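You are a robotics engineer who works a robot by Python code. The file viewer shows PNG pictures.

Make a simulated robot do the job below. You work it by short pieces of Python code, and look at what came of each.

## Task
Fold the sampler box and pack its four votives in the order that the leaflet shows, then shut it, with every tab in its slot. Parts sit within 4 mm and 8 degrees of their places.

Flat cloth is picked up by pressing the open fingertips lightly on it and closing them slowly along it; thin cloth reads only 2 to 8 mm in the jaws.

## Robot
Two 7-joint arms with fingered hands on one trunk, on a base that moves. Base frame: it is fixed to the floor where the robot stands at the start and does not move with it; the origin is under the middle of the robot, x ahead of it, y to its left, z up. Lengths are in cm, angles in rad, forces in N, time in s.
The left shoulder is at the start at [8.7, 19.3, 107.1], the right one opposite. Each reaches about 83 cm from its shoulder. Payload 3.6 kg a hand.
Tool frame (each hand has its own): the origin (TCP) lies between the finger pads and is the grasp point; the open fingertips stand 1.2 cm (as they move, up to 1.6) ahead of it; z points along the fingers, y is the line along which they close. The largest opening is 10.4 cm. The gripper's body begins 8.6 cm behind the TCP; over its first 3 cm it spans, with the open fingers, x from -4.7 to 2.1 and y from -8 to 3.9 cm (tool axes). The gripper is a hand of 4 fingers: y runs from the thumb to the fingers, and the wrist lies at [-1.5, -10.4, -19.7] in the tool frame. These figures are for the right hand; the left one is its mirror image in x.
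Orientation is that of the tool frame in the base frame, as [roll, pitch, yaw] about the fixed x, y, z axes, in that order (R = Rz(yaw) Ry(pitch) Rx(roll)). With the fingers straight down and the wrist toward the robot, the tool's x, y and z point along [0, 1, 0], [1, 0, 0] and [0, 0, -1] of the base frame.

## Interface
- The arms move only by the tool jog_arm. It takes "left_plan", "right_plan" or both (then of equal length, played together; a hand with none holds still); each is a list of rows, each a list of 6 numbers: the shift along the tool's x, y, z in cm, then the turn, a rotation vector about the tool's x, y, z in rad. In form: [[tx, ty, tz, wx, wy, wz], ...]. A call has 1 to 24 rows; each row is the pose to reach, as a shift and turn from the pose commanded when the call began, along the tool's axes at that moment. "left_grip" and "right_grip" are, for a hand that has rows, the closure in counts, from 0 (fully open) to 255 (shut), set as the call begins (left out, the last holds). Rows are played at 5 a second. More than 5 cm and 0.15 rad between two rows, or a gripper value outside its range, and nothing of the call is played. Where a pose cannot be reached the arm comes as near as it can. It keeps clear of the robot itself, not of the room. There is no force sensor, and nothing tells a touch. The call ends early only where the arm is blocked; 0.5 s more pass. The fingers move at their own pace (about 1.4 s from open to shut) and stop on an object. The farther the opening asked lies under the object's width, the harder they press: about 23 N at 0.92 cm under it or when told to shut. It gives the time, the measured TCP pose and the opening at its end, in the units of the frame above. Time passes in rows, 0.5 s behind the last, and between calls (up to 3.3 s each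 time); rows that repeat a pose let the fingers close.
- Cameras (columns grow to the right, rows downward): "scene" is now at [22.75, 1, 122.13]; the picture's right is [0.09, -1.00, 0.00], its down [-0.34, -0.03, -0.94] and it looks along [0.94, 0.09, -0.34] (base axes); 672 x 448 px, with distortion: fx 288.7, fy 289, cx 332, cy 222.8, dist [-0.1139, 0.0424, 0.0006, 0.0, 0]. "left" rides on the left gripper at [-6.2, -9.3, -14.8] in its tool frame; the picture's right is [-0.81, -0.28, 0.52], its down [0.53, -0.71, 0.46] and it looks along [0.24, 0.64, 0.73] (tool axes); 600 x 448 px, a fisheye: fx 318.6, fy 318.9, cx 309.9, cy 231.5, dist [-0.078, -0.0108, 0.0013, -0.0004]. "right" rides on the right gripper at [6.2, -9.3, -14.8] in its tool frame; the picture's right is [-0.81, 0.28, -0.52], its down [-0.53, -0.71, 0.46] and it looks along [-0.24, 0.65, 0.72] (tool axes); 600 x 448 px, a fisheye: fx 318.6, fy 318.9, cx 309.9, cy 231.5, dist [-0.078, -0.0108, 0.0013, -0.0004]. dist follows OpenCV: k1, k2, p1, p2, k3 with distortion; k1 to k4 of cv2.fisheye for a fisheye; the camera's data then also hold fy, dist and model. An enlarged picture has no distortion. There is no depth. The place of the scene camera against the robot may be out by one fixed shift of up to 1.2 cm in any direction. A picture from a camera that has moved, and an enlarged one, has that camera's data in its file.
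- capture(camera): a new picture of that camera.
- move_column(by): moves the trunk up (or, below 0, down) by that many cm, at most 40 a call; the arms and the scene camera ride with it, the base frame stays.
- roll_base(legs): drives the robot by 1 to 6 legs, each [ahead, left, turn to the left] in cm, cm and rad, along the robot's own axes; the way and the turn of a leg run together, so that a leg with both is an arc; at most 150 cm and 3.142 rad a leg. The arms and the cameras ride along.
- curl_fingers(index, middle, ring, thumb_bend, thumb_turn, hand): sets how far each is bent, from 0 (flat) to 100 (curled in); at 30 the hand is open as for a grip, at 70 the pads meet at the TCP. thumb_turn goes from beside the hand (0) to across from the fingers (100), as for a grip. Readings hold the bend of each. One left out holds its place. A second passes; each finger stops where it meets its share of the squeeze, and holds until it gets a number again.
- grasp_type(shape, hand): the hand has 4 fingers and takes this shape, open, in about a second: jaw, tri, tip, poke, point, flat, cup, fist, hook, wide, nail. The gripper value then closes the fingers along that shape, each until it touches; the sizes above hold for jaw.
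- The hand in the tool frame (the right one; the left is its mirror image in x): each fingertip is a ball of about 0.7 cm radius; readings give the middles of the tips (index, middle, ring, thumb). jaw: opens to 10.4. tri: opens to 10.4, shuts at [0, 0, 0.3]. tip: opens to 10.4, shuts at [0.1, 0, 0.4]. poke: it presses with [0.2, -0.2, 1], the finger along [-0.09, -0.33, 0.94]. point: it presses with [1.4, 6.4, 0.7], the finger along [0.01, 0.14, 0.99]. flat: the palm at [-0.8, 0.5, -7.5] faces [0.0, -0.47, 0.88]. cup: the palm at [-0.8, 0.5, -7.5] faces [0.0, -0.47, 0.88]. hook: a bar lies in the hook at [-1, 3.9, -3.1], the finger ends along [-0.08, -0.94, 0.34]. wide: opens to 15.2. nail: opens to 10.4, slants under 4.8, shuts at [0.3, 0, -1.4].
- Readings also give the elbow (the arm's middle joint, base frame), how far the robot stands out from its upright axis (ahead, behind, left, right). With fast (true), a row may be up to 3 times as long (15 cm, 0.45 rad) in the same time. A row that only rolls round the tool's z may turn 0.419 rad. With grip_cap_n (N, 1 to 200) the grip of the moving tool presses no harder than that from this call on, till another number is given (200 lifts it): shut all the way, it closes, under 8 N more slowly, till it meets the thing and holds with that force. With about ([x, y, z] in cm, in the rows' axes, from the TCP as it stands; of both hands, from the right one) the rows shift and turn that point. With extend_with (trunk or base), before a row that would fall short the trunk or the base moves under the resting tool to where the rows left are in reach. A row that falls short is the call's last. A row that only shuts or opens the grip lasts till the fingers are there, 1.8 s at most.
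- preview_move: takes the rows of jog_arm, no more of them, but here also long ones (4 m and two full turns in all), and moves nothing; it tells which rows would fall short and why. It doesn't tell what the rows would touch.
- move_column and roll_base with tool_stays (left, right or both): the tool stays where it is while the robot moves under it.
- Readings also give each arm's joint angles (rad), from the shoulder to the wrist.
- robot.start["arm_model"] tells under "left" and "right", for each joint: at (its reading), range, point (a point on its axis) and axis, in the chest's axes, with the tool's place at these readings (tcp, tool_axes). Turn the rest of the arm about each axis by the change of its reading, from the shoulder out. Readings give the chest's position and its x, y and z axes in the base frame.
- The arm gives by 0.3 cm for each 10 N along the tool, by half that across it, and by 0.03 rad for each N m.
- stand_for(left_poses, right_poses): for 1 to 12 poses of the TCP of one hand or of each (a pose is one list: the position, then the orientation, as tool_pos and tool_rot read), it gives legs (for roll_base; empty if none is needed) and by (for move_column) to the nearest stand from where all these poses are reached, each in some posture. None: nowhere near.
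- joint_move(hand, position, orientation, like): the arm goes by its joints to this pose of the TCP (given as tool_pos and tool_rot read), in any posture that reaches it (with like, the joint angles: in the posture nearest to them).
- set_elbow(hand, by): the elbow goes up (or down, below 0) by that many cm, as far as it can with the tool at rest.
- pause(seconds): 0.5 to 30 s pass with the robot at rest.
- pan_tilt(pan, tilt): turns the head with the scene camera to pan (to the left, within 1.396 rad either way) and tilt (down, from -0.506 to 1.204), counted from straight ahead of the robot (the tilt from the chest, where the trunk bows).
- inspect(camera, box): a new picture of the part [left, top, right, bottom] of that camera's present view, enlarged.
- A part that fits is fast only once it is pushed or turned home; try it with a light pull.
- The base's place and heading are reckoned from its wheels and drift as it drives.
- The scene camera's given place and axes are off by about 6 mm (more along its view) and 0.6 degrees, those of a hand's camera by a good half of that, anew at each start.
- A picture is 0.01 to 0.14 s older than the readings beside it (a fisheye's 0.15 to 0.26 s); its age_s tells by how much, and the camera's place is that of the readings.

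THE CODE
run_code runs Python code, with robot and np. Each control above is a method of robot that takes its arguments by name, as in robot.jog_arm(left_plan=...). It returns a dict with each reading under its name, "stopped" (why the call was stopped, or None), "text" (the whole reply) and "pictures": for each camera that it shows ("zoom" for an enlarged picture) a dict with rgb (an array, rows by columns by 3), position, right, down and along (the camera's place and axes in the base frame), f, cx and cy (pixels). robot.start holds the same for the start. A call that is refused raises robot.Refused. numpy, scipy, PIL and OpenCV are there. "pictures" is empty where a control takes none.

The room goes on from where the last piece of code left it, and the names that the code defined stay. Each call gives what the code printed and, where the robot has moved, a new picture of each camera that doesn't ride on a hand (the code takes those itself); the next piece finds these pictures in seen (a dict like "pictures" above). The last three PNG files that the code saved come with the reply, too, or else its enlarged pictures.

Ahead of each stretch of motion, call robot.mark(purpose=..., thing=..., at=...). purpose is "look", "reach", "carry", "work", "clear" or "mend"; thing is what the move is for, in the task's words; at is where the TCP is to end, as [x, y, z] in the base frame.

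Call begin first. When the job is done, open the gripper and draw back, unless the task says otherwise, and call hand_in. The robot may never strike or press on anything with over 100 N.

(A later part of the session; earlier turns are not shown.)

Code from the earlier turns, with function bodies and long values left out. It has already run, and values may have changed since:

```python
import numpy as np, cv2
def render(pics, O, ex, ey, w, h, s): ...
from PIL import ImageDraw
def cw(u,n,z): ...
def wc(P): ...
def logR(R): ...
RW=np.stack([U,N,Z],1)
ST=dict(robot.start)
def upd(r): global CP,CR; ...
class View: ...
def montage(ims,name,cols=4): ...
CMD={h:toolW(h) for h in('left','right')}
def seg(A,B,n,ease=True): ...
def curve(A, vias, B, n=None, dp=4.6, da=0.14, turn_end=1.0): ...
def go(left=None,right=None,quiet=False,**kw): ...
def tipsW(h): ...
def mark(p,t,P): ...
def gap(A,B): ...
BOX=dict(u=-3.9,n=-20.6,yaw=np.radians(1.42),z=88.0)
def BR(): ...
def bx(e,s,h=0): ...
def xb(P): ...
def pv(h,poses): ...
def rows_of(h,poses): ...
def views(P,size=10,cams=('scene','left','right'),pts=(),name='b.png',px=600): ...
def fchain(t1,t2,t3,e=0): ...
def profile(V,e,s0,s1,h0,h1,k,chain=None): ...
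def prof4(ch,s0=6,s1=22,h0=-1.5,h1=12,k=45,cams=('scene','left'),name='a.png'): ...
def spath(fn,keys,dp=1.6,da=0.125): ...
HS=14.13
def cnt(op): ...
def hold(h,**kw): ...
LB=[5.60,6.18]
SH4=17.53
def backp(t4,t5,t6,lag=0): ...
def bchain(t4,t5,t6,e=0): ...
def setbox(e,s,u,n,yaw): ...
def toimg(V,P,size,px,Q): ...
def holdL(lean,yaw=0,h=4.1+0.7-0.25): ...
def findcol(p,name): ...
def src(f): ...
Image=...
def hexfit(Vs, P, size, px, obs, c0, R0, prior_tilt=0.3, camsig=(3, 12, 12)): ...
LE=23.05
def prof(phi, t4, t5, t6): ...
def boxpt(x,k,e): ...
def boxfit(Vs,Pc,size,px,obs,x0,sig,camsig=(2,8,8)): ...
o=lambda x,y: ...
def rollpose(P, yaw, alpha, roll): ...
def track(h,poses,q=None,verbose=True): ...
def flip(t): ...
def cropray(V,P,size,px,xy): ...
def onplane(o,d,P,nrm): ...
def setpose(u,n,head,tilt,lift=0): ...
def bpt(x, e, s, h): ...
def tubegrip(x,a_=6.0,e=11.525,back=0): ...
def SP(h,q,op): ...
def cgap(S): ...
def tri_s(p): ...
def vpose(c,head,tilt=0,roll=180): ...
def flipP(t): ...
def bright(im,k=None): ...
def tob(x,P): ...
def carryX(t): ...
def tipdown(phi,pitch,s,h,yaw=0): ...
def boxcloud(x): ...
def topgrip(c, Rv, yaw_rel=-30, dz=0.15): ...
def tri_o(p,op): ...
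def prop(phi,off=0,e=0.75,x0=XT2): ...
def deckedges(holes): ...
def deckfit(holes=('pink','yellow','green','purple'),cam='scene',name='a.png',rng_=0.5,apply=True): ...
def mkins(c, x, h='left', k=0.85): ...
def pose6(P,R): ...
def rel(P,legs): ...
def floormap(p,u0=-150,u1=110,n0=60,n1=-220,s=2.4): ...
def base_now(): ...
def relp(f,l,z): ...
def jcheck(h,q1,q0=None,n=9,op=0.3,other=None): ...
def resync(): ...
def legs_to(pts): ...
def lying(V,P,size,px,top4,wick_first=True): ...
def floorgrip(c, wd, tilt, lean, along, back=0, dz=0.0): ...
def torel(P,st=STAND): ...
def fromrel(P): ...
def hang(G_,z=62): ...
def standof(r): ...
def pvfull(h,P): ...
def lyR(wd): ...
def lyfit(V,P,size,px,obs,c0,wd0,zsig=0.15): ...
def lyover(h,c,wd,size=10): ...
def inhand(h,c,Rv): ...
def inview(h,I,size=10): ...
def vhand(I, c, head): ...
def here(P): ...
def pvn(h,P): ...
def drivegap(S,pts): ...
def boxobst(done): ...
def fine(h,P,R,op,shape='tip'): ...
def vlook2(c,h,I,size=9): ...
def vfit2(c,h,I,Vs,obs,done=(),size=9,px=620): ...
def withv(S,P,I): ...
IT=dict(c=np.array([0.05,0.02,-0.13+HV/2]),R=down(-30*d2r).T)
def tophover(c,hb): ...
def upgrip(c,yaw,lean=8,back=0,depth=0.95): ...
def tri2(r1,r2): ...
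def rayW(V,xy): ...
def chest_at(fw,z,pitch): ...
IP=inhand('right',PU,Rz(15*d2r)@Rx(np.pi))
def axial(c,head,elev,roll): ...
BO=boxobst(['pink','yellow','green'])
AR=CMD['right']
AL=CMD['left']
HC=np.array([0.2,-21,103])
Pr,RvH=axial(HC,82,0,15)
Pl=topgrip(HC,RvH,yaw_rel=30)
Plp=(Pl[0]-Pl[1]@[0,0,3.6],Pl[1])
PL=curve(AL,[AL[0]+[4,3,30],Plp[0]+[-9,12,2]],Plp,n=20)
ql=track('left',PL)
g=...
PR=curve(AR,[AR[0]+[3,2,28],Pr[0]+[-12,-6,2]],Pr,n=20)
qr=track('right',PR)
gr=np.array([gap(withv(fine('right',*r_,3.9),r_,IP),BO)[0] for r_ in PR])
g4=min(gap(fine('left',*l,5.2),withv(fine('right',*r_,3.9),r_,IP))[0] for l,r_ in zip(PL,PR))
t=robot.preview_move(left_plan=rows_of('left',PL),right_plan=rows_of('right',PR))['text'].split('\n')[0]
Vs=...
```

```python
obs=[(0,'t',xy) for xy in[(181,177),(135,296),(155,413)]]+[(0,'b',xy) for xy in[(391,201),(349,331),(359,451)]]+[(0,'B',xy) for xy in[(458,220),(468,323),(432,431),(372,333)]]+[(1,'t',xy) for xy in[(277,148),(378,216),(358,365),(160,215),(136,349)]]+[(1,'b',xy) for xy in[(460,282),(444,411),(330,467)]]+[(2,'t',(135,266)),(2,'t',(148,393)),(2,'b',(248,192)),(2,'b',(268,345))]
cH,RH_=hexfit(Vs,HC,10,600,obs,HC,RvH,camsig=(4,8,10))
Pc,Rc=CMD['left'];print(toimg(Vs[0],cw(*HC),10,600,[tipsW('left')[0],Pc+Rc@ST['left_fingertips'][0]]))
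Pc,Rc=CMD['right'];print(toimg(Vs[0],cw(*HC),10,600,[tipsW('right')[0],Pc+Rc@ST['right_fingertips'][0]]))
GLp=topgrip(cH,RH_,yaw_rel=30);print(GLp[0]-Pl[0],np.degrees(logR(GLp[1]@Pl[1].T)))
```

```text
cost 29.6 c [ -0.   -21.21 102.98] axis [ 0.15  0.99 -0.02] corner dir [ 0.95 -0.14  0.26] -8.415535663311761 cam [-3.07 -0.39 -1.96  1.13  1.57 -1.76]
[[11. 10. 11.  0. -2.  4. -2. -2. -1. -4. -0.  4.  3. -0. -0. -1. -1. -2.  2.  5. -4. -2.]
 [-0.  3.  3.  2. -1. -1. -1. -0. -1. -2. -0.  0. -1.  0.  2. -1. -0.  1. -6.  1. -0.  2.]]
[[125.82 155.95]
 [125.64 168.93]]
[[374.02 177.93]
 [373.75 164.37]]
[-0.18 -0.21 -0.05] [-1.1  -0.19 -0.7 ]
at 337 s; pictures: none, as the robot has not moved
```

```python
GLp=(GLp[0]+[-0.1,0.03,0],GLp[1]);mark('reach','purple votive',GLp[0])
go(left=seg(CMD['left'],GLp,4));print(ST['left_fingertips'],ST['right_fingertips'])
hold('left',left_grip=255,grip_cap_n=10)
Vs=views(HC,size=10,name='b.png')
```

```text
["left joints allow a turn about the tool's z of: [1.745, -2.269]"]
left tcp [  0.29 -19.34 102.93] off [ 0.06 -0.04 -0.01] rot off deg [ 0.24 -0.17  0.03] open 5.13 q [ 0.31  0.79 -0.16  1.7   2.17 -0.91  0.35]
[[0.05, 3.33, 0.44], [0.94, -0.39, -4.75], [2.52, -0.71, -5.49], [0.04, -3.37, 0.3]] [[0.03, 2.34, 0.43], [-0.93, -0.25, -5.84], [-2.57, -0.53, -6.47], [0.1, -2.51, 0.27]]
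left tcp [  0.25 -19.3  102.94] off [0.02 0.01 0.  ] rot off deg [ 0.24 -0.17  0.15] open 3.38 q [ 0.31  0.79 -0.15  1.7   2.17 -0.91  0.35]
[[-0.06, 2.51, 0.35], [0.93, -0.47, -5.32], [2.61, -0.64, -5.97], [0.01, -2.46, 0.34]] 340.2
at 340 s; pictures: scene, b.png
```

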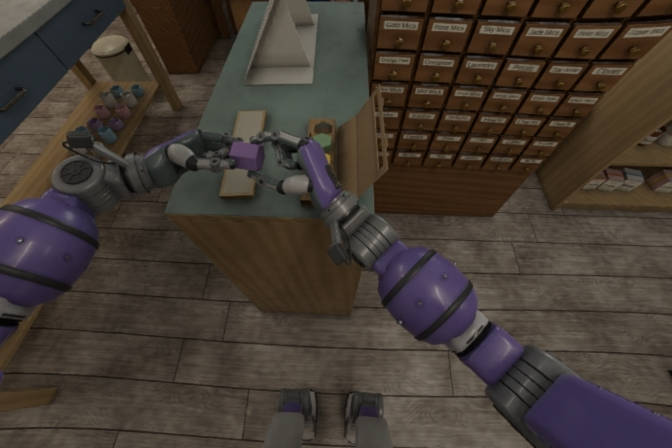

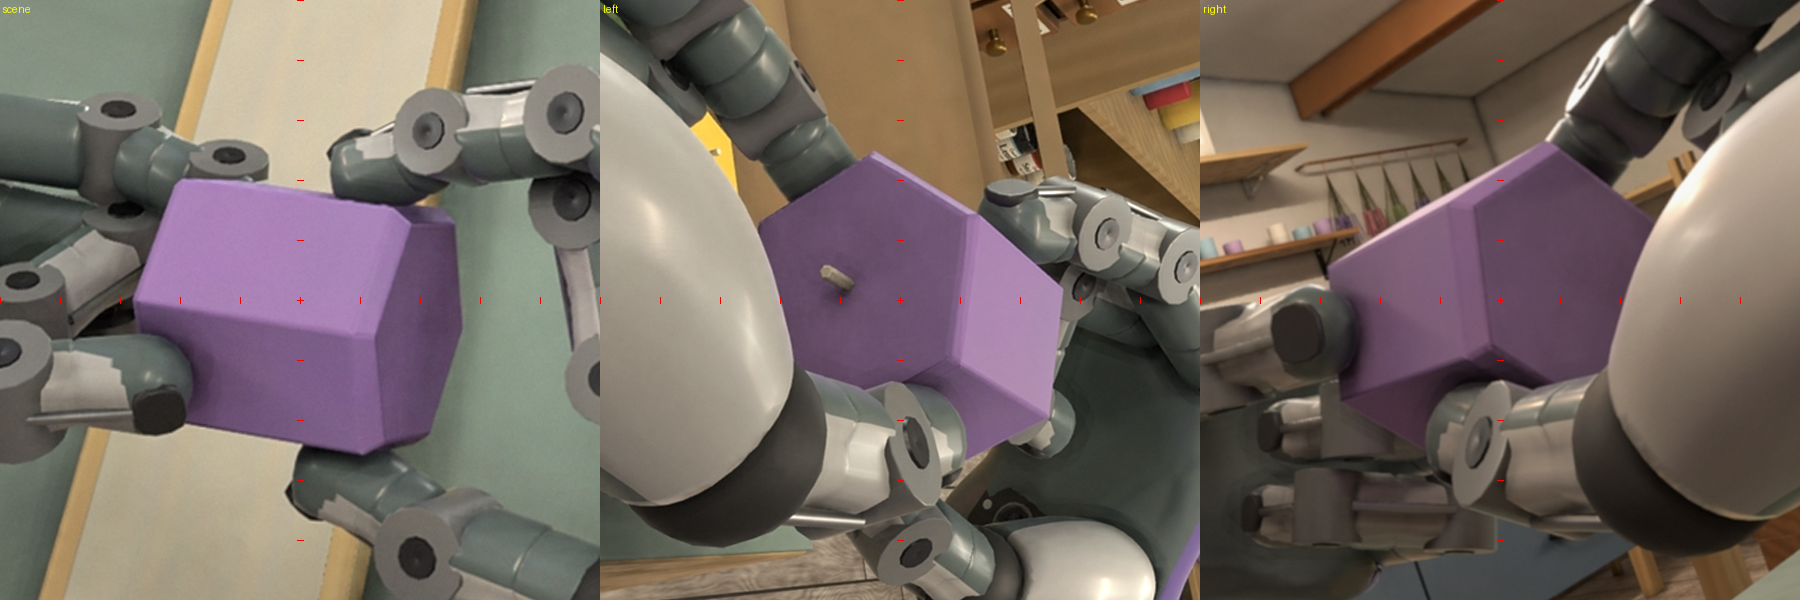

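```python
GR=dict(e=0.8,d=1.25,off=np.array([0,-0.05,0.38]))
AR=CMD['right'];AL=CMD['left']
bk=(AR[0]-AR[1]@[0,0,3.2]+[-0.8,0,0],AR[1]);F0=backp(45,19,0);Fp=(F0[0]+[-6,0,0],F0[1])
PR=seg(AR,bk,2)+curve(bk,[bk[0]+[-8,-4,1],Fp[0]+[-3,5,2]],Fp,n=16)
Hv=tophover('purple',3.1);PL=[AL]*2+curve(AL,[AL[0]+[10,2,0],Hv[0]+[0,2,7]],Hv,n=16)
ql=track('left',PL);qr=track('right',PR)
print([round(max(np.linalg.norm(logR(p[1].T@q[1])) for p,q in zip(X,X[1:])),3) for X in(PL,PR)])
t=robot.preview_move(left_plan=rows_of('left',PL),right_plan=rows_of('right',PR))['text'].split('\n')[0];print(t)
BO=boxobst(['pink','yellow','green'])
g=[gap(withv(fine('left',*l,3.9),l,IT),fine('right',*r_,5.3))[0] for l,r_ in zip(PL,PR)];g2=[gap(fine('left',*l,3.9),BO)[0] for l in PL];g3=[gap(fine('right',*l,5.3),BO)[0] for l in PR];print(np.array(g),np.array(g2),np.array(g3),[xb(l[0]+l[1]@IT['c']).round(1) for l in PL[-5:]],sep='\n')
```

```text
max err 0.0 min margin 0.76 max step 0.2 end q [ 1.4   0.35 -1.19  1.16  0.96 -0.96  0.26]
max err 0.0 min margin 0.38 max step 0.19 end q [ 0.02 -0.02 -0.82  2.02  1.69  1.42  0.04]
[np.float64(0.128), np.float64(0.137)]
every row is in reach
[ 0.6  1.6  2.5  4.1  6.2  8.6 11.1 13.5 15.8 17.9 19.7 21.2 22.4 21.3 19.9 18.3 16.7 15.3]
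[13.  13.  13.1 13.2 13.1 12.6 12.1 11.4 10.3  9.5  8.7  8.   6.9  5.8  4.8  3.9  3.   2.2]
[4.8 4.3 5.4 6.  6.7 6.9 7.3 8.  7.3 6.9 6.2 5.7 5.5 5.  4.9 5.  5.1 5.4]
[array([18.3, 12.4,  8.9]), array([18.9, 13.2,  7.9]), array([19.4, 13.7,  6.9]), array([19.6, 14. ,  6. ]), array([19.7, 14.2,  5.2])]
at 340 s; pictures: scene
```

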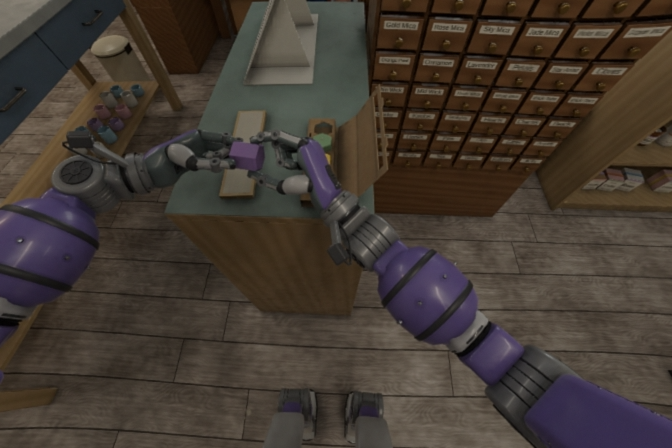

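```python
mark('clear','purple votive',Fp[0])
hold('right',right_grip=cnt(5.2))
mark('carry','purple votive',Hv[0]-[0,0,3])
go(left=PL,right=PR);print(ST['left_fingertips']);Vs=vlook2('purple','left',IT)
```

```text
right tcp [ -0.22 -22.49 102.97] off [-0.24 -0.03 -0.1 ] rot off deg [-0.05  0.16 -0.08] open 5.19 q [ 0.46  0.26 -0.8   1.66  0.09  0.36  1.12]
[[-0.02, 3.22, 0.43], [-0.95, -0.42, -4.83], [-2.5, -0.76, -5.57], [0.07, -3.41, 0.29]] 341.5
["left joints allow a turn about the tool's z of: [0.698, -1.571]", "right joints allow a turn about the tool's z of: [0.175, -3.491]"]
left tcp [ 20.35 -31.16  95.23] off [0.06 0.13 0.04] rot off deg [-0.02 -0.03 -0.24] open 3.33 q [ 1.33  0.32 -1.04  1.16  0.87 -1.03  0.19]
right tcp [ -4.88 -42.3   98.72] off [-0.15 -0.05  0.06] rot off deg [ 0.  -0.1  0.3] open 5.2 q [ 0.19  0.13 -0.99  2.02  1.83  1.66  0.09]
[[-0.08, 2.37, 0.36], [0.93, -0.2, -5.89], [2.6, -0.41, -6.64], [0.01, -2.46, 0.34]]
at 347 s; pictures: scene, b.png
```

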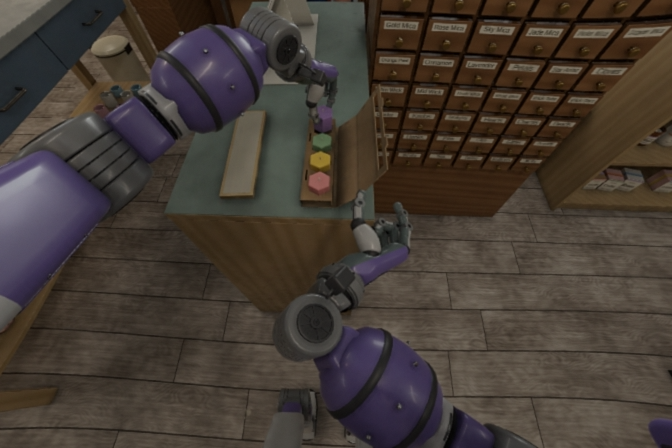

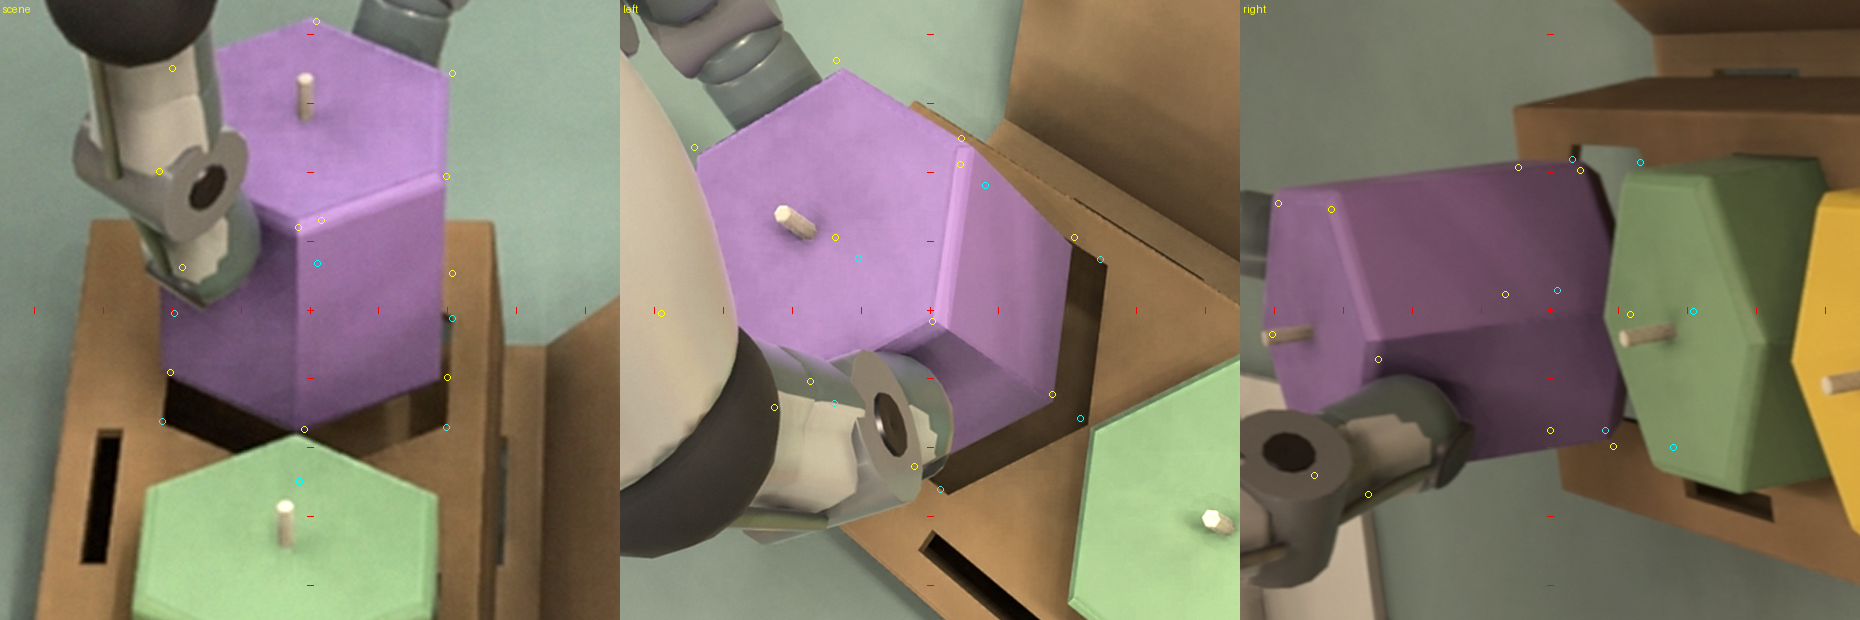

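```python
obs=[(0,'T',(311,16)),(0,'T',(445,74)),(0,'t',(446,183)),(0,'t',(299,233)),(0,'b',(163,372)),(0,'b',(441,377)),(0,'b',(297,430)),(0,'w',(306,119)),(0,'h',(165,426)),(0,'h',(446,429)),(0,'h',(451,318)),
(1,'t',(354,147)),(1,'t',(328,326)),(1,'T',(223,68)),(1,'T',(79,156)),(1,'b',(453,243)),(1,'b',(434,403)),(1,'h',(487,265)),(1,'h',(469,425)),(1,'h',(328,494)),(1,'w',(190,233)),
(2,'t',(97,190)),(2,'t',(140,341)),(2,'T',(36,193)),(2,'h',(333,146)),(2,'w',(71,331)),(2,'pw',(434,331)),(2,'pt',(470,174)),(2,'pt',(524,344)),(2,'pt',(502,492))]
INS=vfit2('purple','left',IT,Vs,obs,done=['pink','yellow','green'])
```

```text
cost 20.6 bottom vs hole (e,s), h [ 0.15 -0.04  3.09] tilt/yaw deg [ 1.81 -1.71  0.65] hole shift [-0.02  0.  ] cam [ -1.     0.24   6.77   4.55  -2.84 -16.3 ]
[[ 2. -2.  1.  1.  0. -1.  1.  1. -4.  0.  0. -1. -1. -5.  1.  1.  1.  1. -1.  0.  0. -1.  2. -4. -2.  1.  1. -1.  3.  2.]
 [ 2. -3.  1.  2. -3.  2.  0. -2. -3. -0.  2. -1.  1.  4. -2.  4. -0. -0. -2.  1. -2.  0. -1.  4. -3.  0.  0.  2. -0.  0.]]
at 347 s; pictures: none, as the robot has not moved
```

```python
go(left=seg(CMD['left'],INS(2.75),2)+seg(INS(2.75),INS(1.6),4));print(ST['left_fingertips'])
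Vs=vlook2('purple','left',IT)
```

```text
["left joints allow a turn about the tool's z of: [0.698, -1.571]"]
left tcp [ 20.26 -31.16  93.62] off [ 0.01  0.07 -0.09] rot off deg [ 0.01 -0.2  -0.06] open 3.33 q [ 1.31  0.31 -1.03  1.1   0.92 -0.99  0.14]
[[-0.08, 2.37, 0.36], [0.93, -0.2, -5.89], [2.6, -0.41, -6.64], [0.01, -2.46, 0.34]]
at 348 s; pictures: scene, b.png
```

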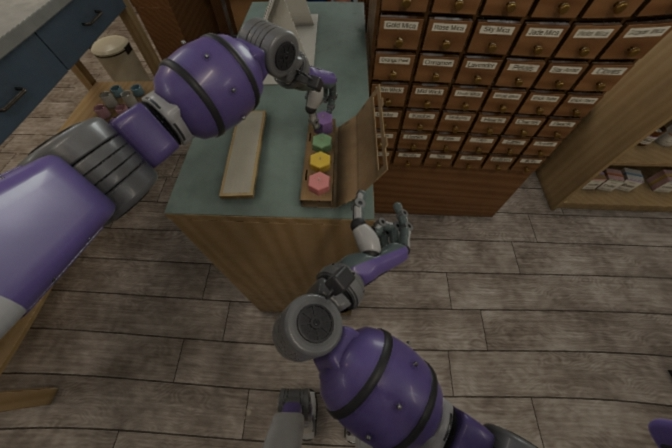

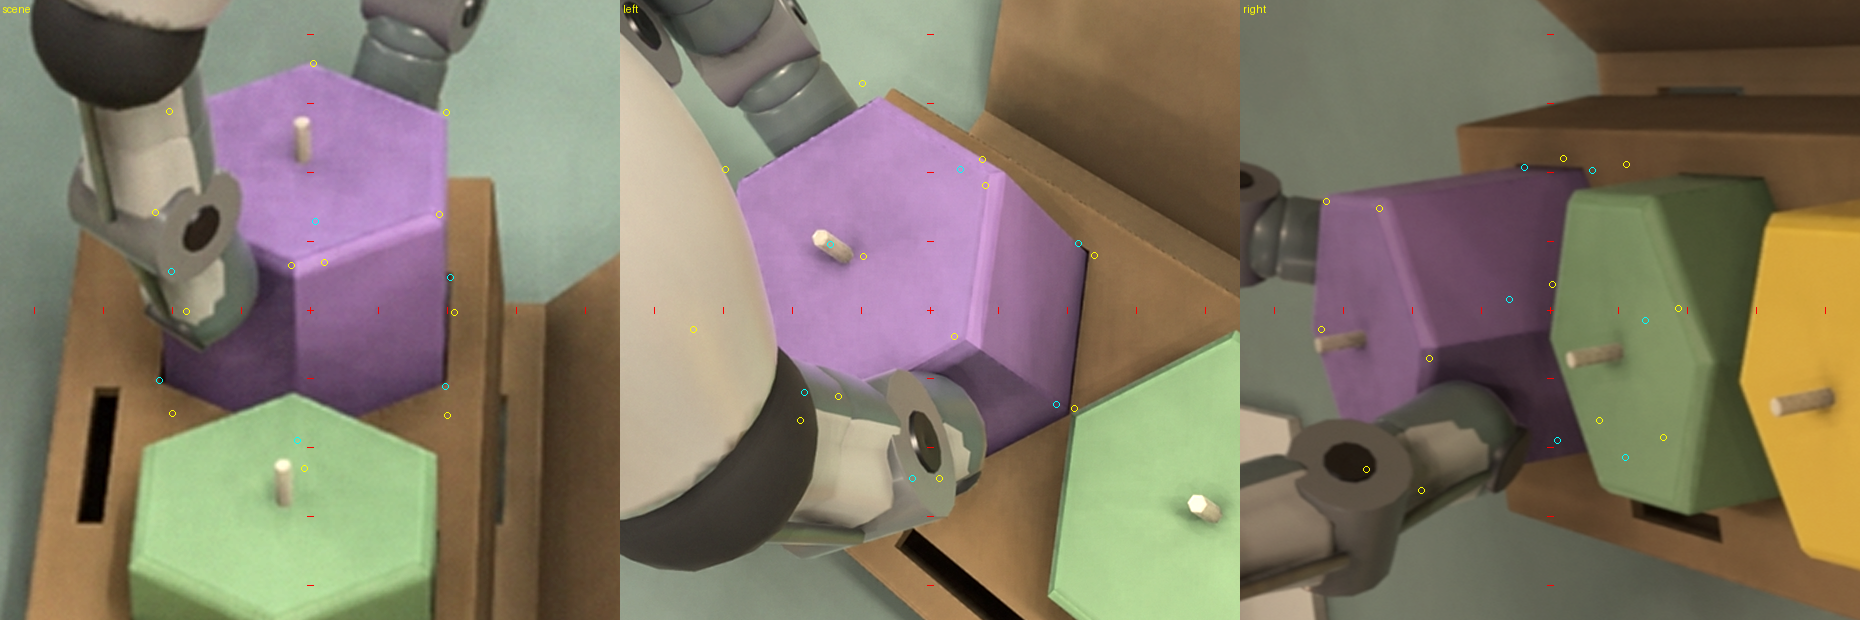

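```python
go(left=seg(CMD['left'],INS(0.2),3))
mark('clear','purple votive',INS(0.2)[0]+[-1,4,5])
hold('left',left_grip=cnt(4.7))
A=CMD['left'];up=(A[0]+[0,0,2.8],A[1])
go(left=seg(A,up,2)+seg(up,(A[0]+[-1.5,5,5],A[1]),2))
XF=np.r_[bx(0,17.53,-0.085),np.degrees(BOX['yaw']),0,45,19,0]
Pb=np.array([8,-36,94.]);Vb=views(Pb,size=28,cams=('scene','left','right'),px=660,pts=[bpt(XF,e,s,h) for e in (0,LE) for s,h in((10.6,-0.17),(10.6,2.41),(17.53,0))]+[boxpt(XF,k,e) for e in(0,LE) for k in('H5','H6','F')])
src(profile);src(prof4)
```

```text
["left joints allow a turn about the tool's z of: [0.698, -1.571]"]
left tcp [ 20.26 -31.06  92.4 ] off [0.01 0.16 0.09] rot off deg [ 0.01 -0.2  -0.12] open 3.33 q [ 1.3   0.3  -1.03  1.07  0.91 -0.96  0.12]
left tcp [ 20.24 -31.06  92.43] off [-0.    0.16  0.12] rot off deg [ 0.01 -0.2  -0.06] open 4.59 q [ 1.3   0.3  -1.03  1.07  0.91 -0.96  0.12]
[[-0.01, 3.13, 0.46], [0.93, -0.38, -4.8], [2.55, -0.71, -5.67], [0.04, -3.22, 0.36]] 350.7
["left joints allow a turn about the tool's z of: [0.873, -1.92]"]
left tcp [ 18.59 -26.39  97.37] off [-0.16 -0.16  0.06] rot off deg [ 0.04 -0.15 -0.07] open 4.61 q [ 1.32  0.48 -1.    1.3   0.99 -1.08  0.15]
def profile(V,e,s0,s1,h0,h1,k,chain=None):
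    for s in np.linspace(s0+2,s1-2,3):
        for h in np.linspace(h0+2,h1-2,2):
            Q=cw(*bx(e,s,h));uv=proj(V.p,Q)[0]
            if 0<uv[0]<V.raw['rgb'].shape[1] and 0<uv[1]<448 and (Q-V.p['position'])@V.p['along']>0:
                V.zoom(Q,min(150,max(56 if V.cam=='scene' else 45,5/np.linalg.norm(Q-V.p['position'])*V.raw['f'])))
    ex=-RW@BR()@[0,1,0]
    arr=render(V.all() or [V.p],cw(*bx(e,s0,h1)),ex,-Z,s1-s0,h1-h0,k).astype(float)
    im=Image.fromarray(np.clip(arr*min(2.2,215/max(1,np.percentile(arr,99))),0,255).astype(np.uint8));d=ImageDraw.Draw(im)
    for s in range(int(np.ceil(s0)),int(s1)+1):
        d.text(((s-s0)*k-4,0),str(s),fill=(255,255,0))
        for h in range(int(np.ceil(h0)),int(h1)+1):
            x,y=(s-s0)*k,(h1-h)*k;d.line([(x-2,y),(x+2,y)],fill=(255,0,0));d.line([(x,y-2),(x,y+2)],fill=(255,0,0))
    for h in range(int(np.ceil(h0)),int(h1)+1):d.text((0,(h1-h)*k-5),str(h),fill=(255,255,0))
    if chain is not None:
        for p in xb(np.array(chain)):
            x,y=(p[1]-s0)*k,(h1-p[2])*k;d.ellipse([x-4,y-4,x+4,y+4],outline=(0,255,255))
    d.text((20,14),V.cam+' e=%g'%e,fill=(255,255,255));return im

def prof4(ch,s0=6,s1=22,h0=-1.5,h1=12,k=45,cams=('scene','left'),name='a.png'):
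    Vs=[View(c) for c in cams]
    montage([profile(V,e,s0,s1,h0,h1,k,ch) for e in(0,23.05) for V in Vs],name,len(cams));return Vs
at 352 s; pictures: scene, b.png
```

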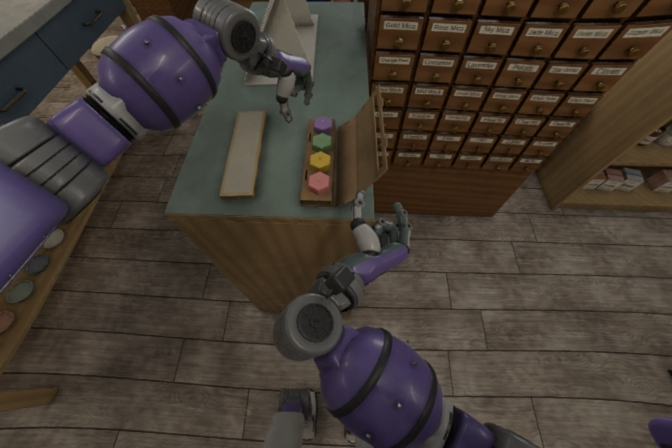

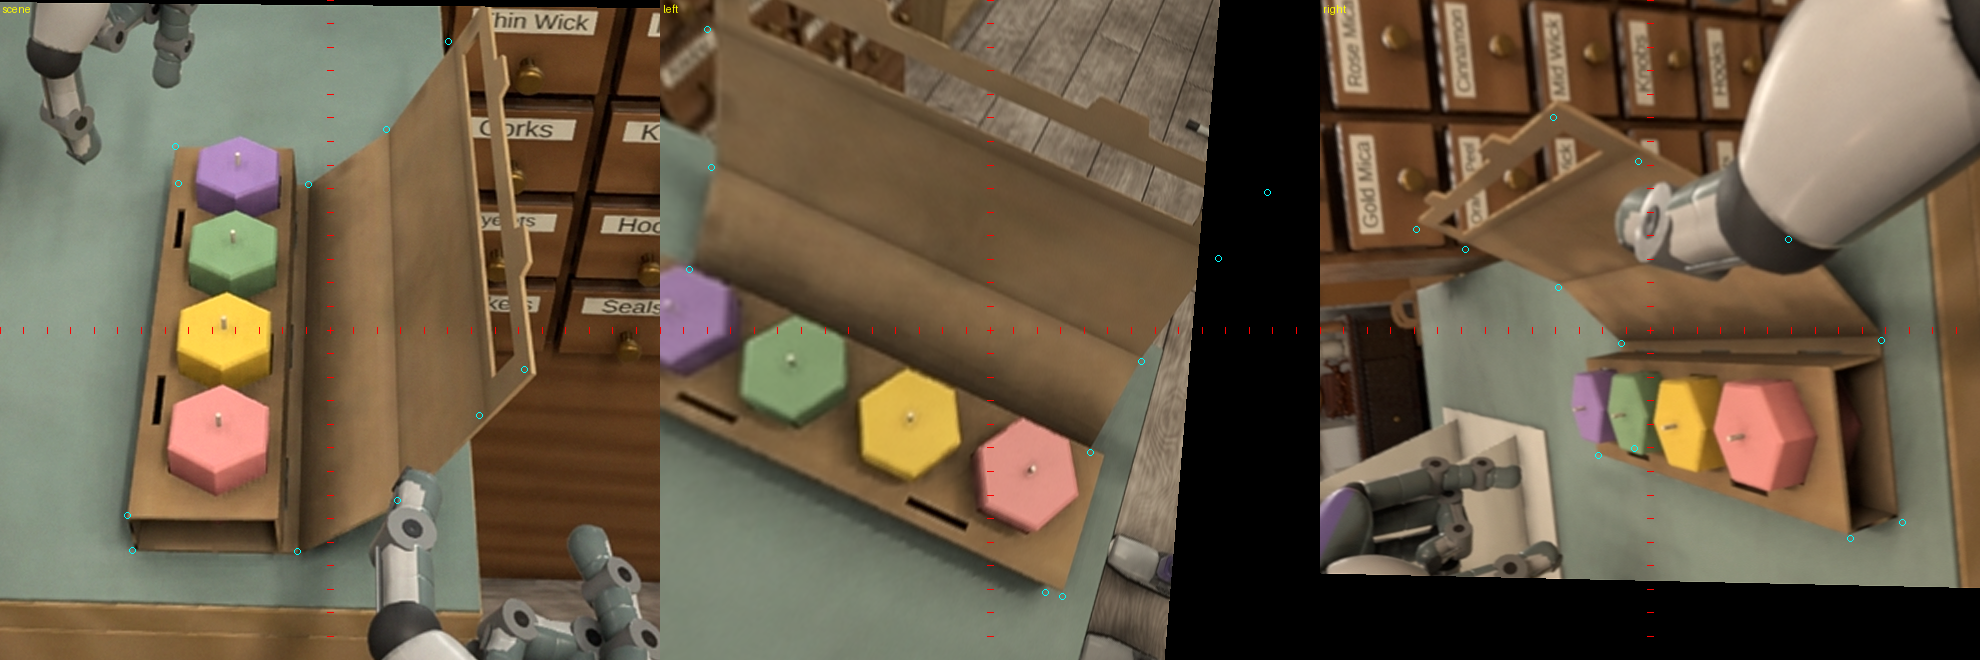

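```python
def topchk(name='b.png',cam='scene'):
    V=View(cam);c=bx(11.5,HS,2.41)
    for e in (1,7,14,21):V.zoom(cw(*bx(e,13,2.41)),56 if cam=='scene' else 75)
    s=60;im=Image.fromarray(render(V.all(),cw(*bx(-2,9,2.41)),RW@BR()@[1,0,0],-RW@BR()@[0,1,0],27,10,s));im=bright(im);D=ImageDraw.Draw(im)
    for e,s_ in [[0,10.6],[LE,10.6],[0,16.85],[LE,16.85]]+[[e,s_] for e in(4.7,7.5,15.5,18.3) for s_ in(11.14,11.52)]:D.ellipse([(e+2)*s-3,(s_-9)*s-3,(e+2)*s+3,(s_-9)*s+3],outline=(0,255,255))
    im.save(name)
topchk()
Vs=[View(c) for c in('scene','right')];ch=bchain(45,17,0)+fchain(90,90,90)
montage([profile(V,0,9,29,-1.5,14,48,ch) for V in Vs],'a.png',2);print([xb(wc(V.p['position'])) for V in Vs])
```

```text
[array([-31.16,  17.96,  48.36]), array([-20.59,  19.55,  20.18])]
at 352 s; pictures: b.png, a.png
```

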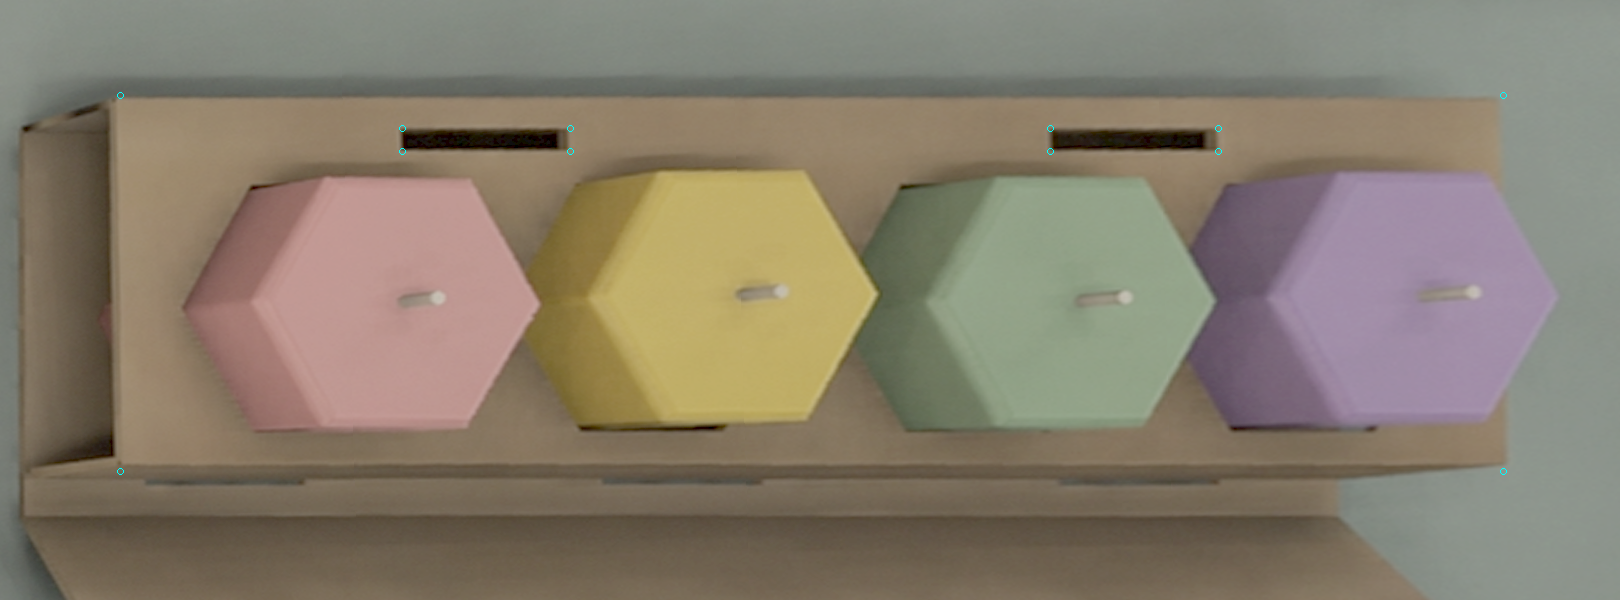

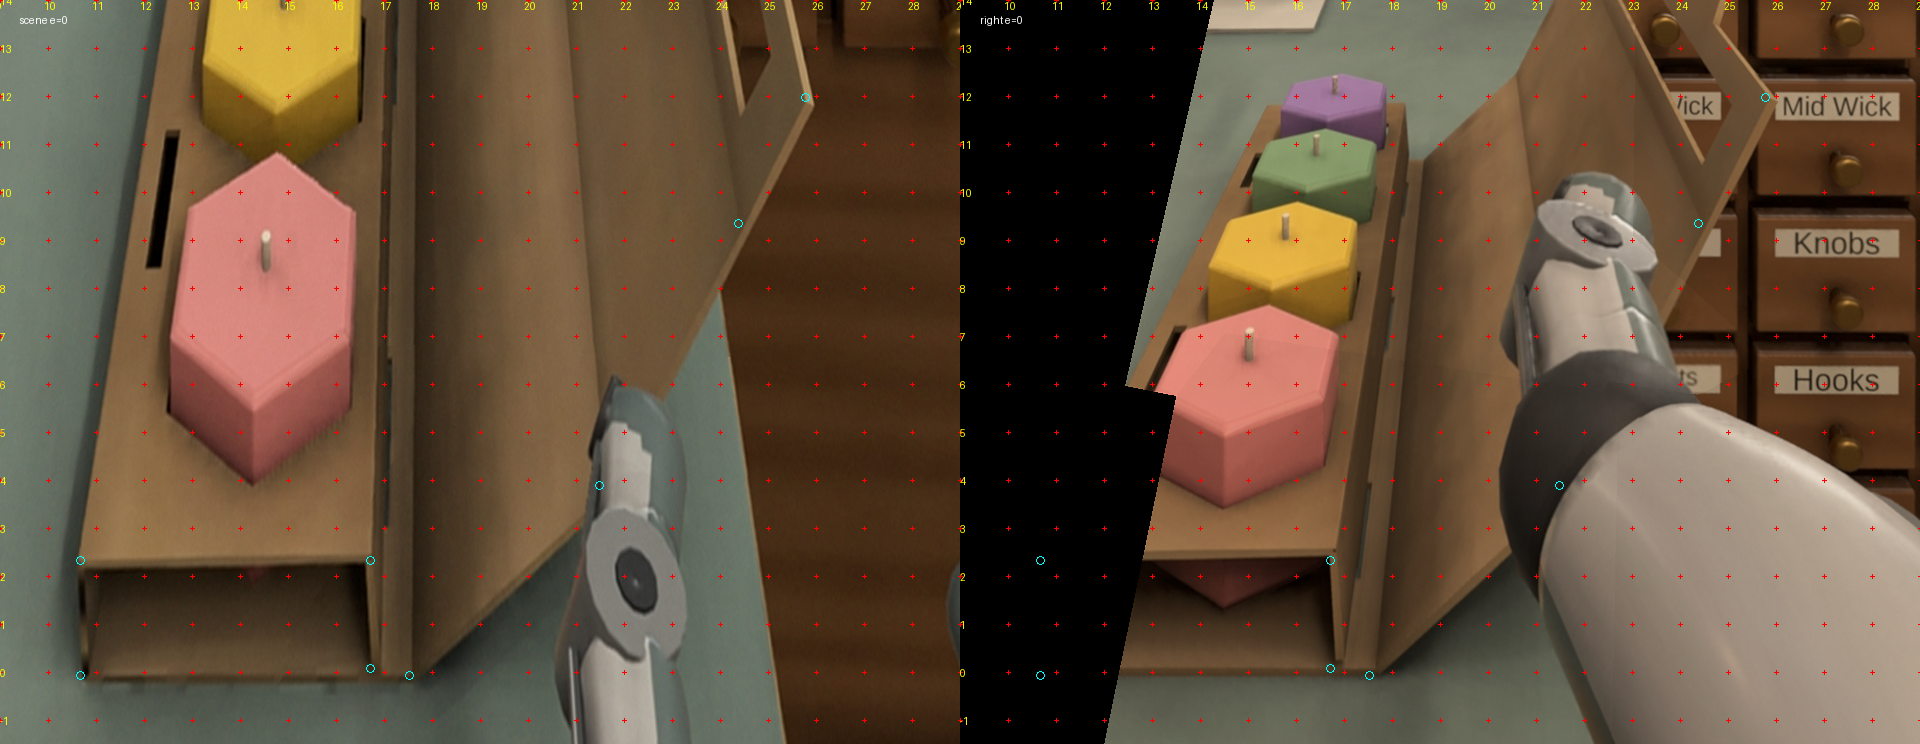

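```python
GR=dict(e=0.78,d=1.2,off=np.array([0,-0.04,0.35]));print(SH4,LB)
KEYS=[(43.5,18.5,0.5,0),(51,24,16,3),(58.5,32,32,6),(67,50,50,7),(72,60,60,8),(76,70,70,8),(82,85,85,8),(85,88,90,8),(90,90,90,8)]
for k in KEYS:
    ch=xb(np.array(bchain(*k[:3])));dv=(ch[-1]-ch[-2])/2.97;print(k,'H5',ch[2,1:],'H6',ch[3,1:],'tab',(ch[-1]+0.6*dv)[1:])
F0=backp(*KEYS[0]);PRall=spath(backp,KEYS,dp=2.2);qr=track('right',[F0]+PRall);print(len(PRall),pvn('right',[F0]+PRall));print(np.array(qr)[::5])
HL=holdL(55);AL=CMD['left'];HLu=(HL[0]+[0,0.6,1.3],HL[1]);PL=curve(AL,[HLu[0]+[2,2,3]],HLu);ql=track('left',PL+[HL]);print(pv('left',PL+[HL]))
SL=np.vstack([fine('left',*HL,4.6),SP('left',ql[-1],0.45)[17:]])
print(np.array([gap(SL,np.vstack([fine('right',*p,0.17,'tri'),SP('right',q,0)[17:]]))[0] for p,q in zip(PRall,qr[1:])]))
print(np.array([cgap(fine('right',*p,0.17,'tri')) for p in PRall]))
BO=boxobst(['pink','yellow','green','purple']);print([gap(fine('left',*p,4.6),BO)[0] for p in PL+[HL]],cgap(fine('left',*HL,4.6)))
def lidcloud(t4,t5,t6): return boxcloud(np.r_[bx(0,17.53,-0.085),np.degrees(BOX['yaw']),0,t4,t5,t6])[3*144:]
print([gap(SL,lidcloud(*k[:3]))[0] for k in KEYS])
```

```text
17.53 [5.6, 6.18]
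(43.5, 18.5, 0.5, 0) H5 [21.59  3.78] H6 [24.49  9.24] tab [26.14 12.4 ]
(51, 24, 16, 3) H5 [21.05  4.28] H6 [22.65 10.25] tab [22.59 13.82]
(58.5, 32, 32, 6) H5 [20.46  4.7 ] H6 [20.4  10.88] tab [18.48 13.89]
(67, 50, 50, 7) H5 [19.72  5.08] H6 [16.91 10.59] tab [13.43 11.39]
(72, 60, 60, 8) H5 [19.26  5.25] H6 [15.13  9.84] tab [11.63  9.1 ]
(76, 70, 70, 8) H5 [18.88  5.36] H6 [13.76  8.81] tab [10.87  6.72]
(82, 85, 85, 8) H5 [18.31  5.47] H6 [12.29  6.86] tab [11.18  3.47]
(85, 88, 90, 8) H5 [18.02  5.5 ] H6 [11.88  6.26] tab [11.45  2.71]
(90, 90, 90, 8) H5 [17.53  5.53] H6 [11.35  5.53] tab [11.35  1.96]
max err 0.0 min margin 0.36 max step 0.23 end q [ 0.13  0.13 -0.67  1.82 -0.14 -0.15 -1.52]
33 every row is in reach
[[ 0.19 -0.02 -0.76  1.9   1.84  1.42  0.04]
 [ 0.24 -0.04 -0.83  1.67  1.45  1.45 -0.2 ]
 [ 0.28 -0.01 -0.88  1.5   1.15  1.42 -0.49]
 [ 0.32  0.08 -0.94  1.43  0.95  1.31 -0.81]
 [ 0.36  0.2  -0.99  1.49  0.86  1.07 -1.2 ]
 [ 0.33  0.28 -0.95  1.62  0.82  0.69 -1.61]
 [ 0.15  0.17 -0.68  1.77  0.39  0.13 -1.76]]
max err 0.0 min margin 0.92 max step 0.07 end q [ 0.79  0.62 -0.74  1.51  1.28 -0.53  0.6 ]
every row is in reach
[13.5 13.2 12.8 12.5 12.2 11.9 11.5 11.1 10.8 10.4 10.   9.6  9.2  8.8  8.4  8.   7.6  7.1  6.6  6.1  5.7  5.4  5.1  4.9  4.8  4.8  4.8  4.9  4.9  4.8  4.8
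  4.9  5. ]
[6.6 7.1 7.5 7.9 8.3 8.5 8.6 8.8 8.9 8.8 8.5 8.1 7.8 7.5 7.2 7.  6.8 6.6 6.5 6.4 6.3 6.2 6.  5.8 5.6 5.4 5.2 5.  4.9 4.4 3.7 3.  2. ]
[np.float64(4.2), np.float64(4.1), np.float64(4.1), np.float64(3.9), np.float64(3.8), np.float64(3.3), np.float64(2.7), np.float64(2.0), np.float64(1.5), np.float64(1.2), np.float64(-0.1)] 3.9
[np.float64(5.9), np.float64(5.8), np.float64(5.7), np.float64(5.0), np.float64(2.3), np.float64(0.2), np.float64(-0.8), np.float64(-0.7), np.float64(-0.4)]
at 352 s; pictures: scene
```

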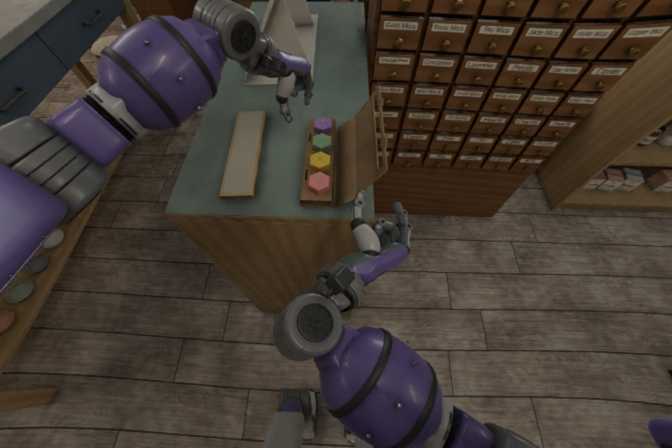

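```python
mark('reach','lid flap of the sampler box',F0[0])
r=upd(robot.grasp_type(shape='tri',hand='right'))
F1=(F0[0]+BR()@[-2.6,0,0],F0[1]);n_=len(PL)
go(left=PL,right=seg(CMD['right'],F1,n_),right_grip=cnt(2.0),grip_cap_n=12,quiet=True)
go(left=seg(HLu,HL,3),right=seg(F1,F0,3));print(ST['left_fingertips'],xb(tipsW('left'))[[0,3]],ST['right_fingertips'],xb(tipsW('right'))[[0,1,3]])
Pf=xb(F0[0]+F0[1]@GR['off'])
Vs=views(F0[0],size=8,pts=list(tipsW('right')[[0,1,3]])+bchain(*KEYS[0][:3])[3:])
```

```text
["left joints allow a turn about the tool's z of: [0.0, -2.269]", "right joints allow a turn about the tool's z of: [1.222, -3.665]"]
["left joints allow a turn about the tool's z of: [0.0, -2.269]", "right joints allow a turn about the tool's z of: [1.222, -3.665]"]
left tcp [ 12.37 -29.67  93.43] off [0.16 0.04 0.47] rot off deg [-0.12 -0.15 -0.06] open 4.82 q [ 0.77  0.59 -0.68  1.51  1.26 -0.57  0.59]
right tcp [  1.17 -42.6   98.24] off [-0.11 -0.07 -0.16] rot off deg [-0.01 -0.21  0.27] open 2.11 q [ 0.31  0.09 -0.89  1.91  1.95  1.58  0.1 ]
[[-0.11, 3.05, 0.35], [0.93, -0.38, -4.8], [2.55, -0.71, -5.67], [-0.22, -3.18, 0.3]] [[14.83 12.81  5.21]
 [ 8.6  12.82  5.31]] [[0.92, 1.67, 0.37], [-0.93, 1.63, 0.44], [-2.55, -0.67, -5.47], [0.0, -1.81, 0.26]] [[ 0.7  27.06 10.17]
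 [ 0.77 26.17  8.54]
 [ 0.57 23.55 10.96]]
at 357 s; pictures: scene, b.png
```

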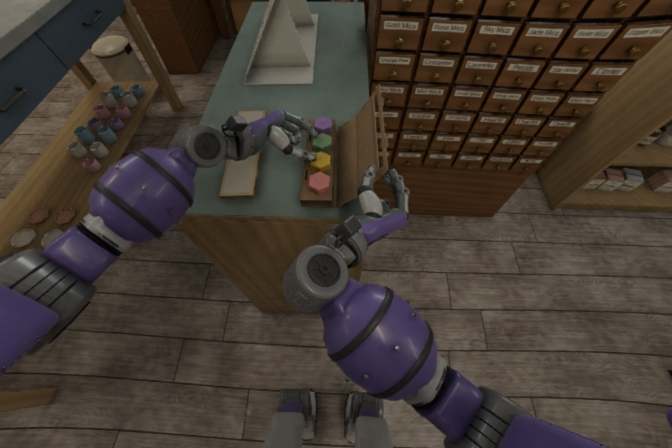

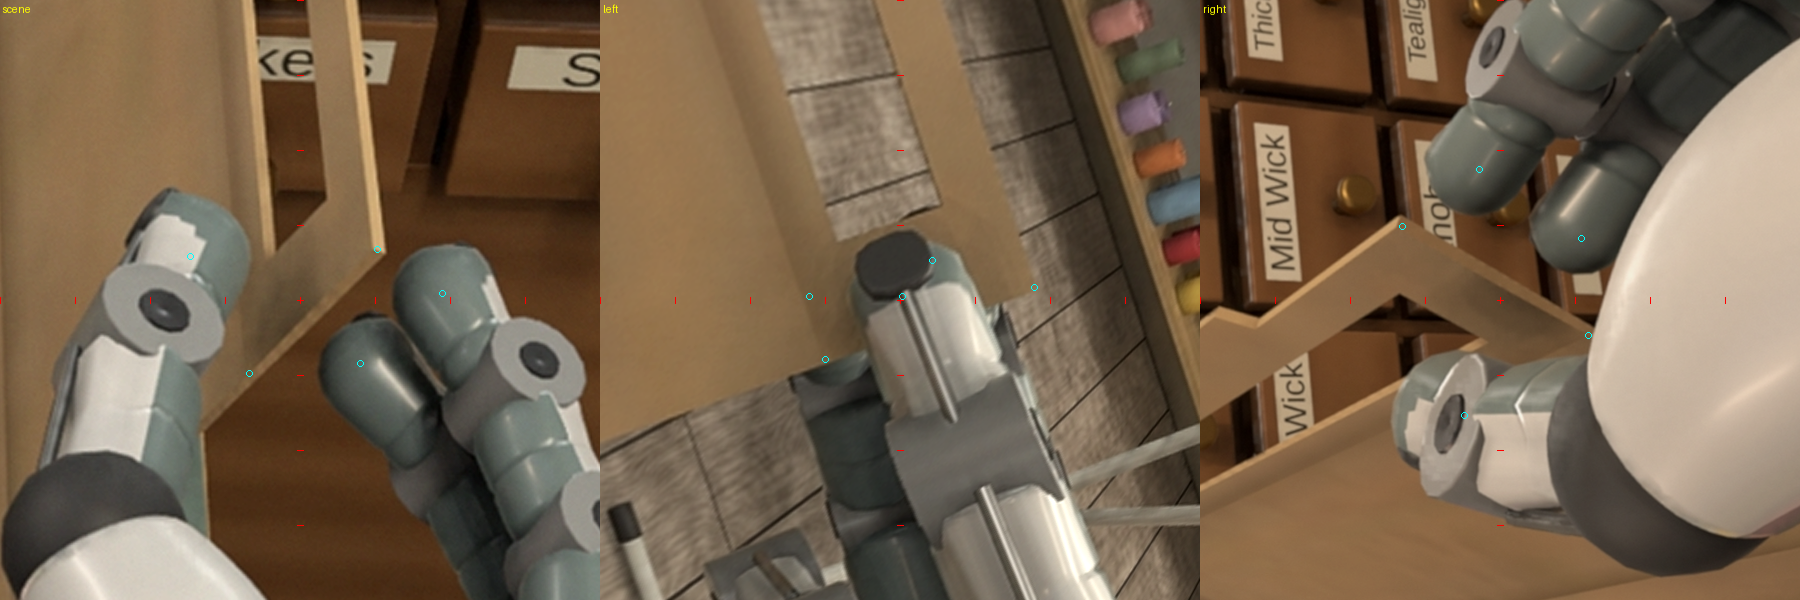

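```python
HL=(HL[0]+[0,0,0.35],HL[1]);F0e=(F0[0]+BR()@[0.08,0,0],F0[1]);GR['e']=0.86
go(left=[HL],right=[F0e]);print(ST['left_fingertips'],xb(tipsW('left'))[[0,3]])
hold('right',right_grip=255,grip_cap_n=12);print(xb(tipsW('right'))[[0,1,3]],ST['right_bend'])
Vs=views(F0[0],size=8,pts=list(tipsW('right')[[0,1,3]])+bchain(*KEYS[0][:3])[3:])
Vs=views(bx(11.5,13,4.3),size=12,name='a.png',pts=list(tipsW('left')[[0,3]]))
```

```text
["left joints allow a turn about the tool's z of: [0.0, -2.269]", "right joints allow a turn about the tool's z of: [1.222, -3.665]"]
left tcp [ 12.21 -29.66  93.54] off [0.01 0.05 0.23] rot off deg [-0.18  0.02 -0.13] open 4.71 q [ 0.77  0.59 -0.68  1.52  1.26 -0.58  0.6 ]
right tcp [  1.31 -42.65  98.31] off [-0.06 -0.12 -0.09] rot off deg [-0.01 -0.21  0.27] open 2.11 q [ 0.31  0.09 -0.89  1.91  1.95  1.57  0.1 ]
[[-0.06, 3.03, 0.4], [0.93, -0.38, -4.8], [2.55, -0.71, -5.67], [-0.03, -3.11, 0.3]] [[14.66 12.81  5.24]
 [ 8.52 12.7   5.27]]
right tcp [  1.36 -42.64  98.35] off [-0.   -0.11 -0.05] rot off deg [ 0.11 -0.1   0.24] open 0.0 q [ 0.31  0.09 -0.89  1.91  1.96  1.57  0.1 ]
[[0.87, 0.03, 0.25], [-0.85, 0.25, 0.3], [-2.51, -0.67, -6.01], [0.0, -0.98, 0.27]] 359.1
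[[ 0.76 25.62 10.99]
 [ 0.81 25.02  9.36]
 [ 0.77 24.33 10.68]] [70.0, 71.0, 98.0, 67.0, 100.0]
at 359 s; pictures: scene, b.png, a.png
```

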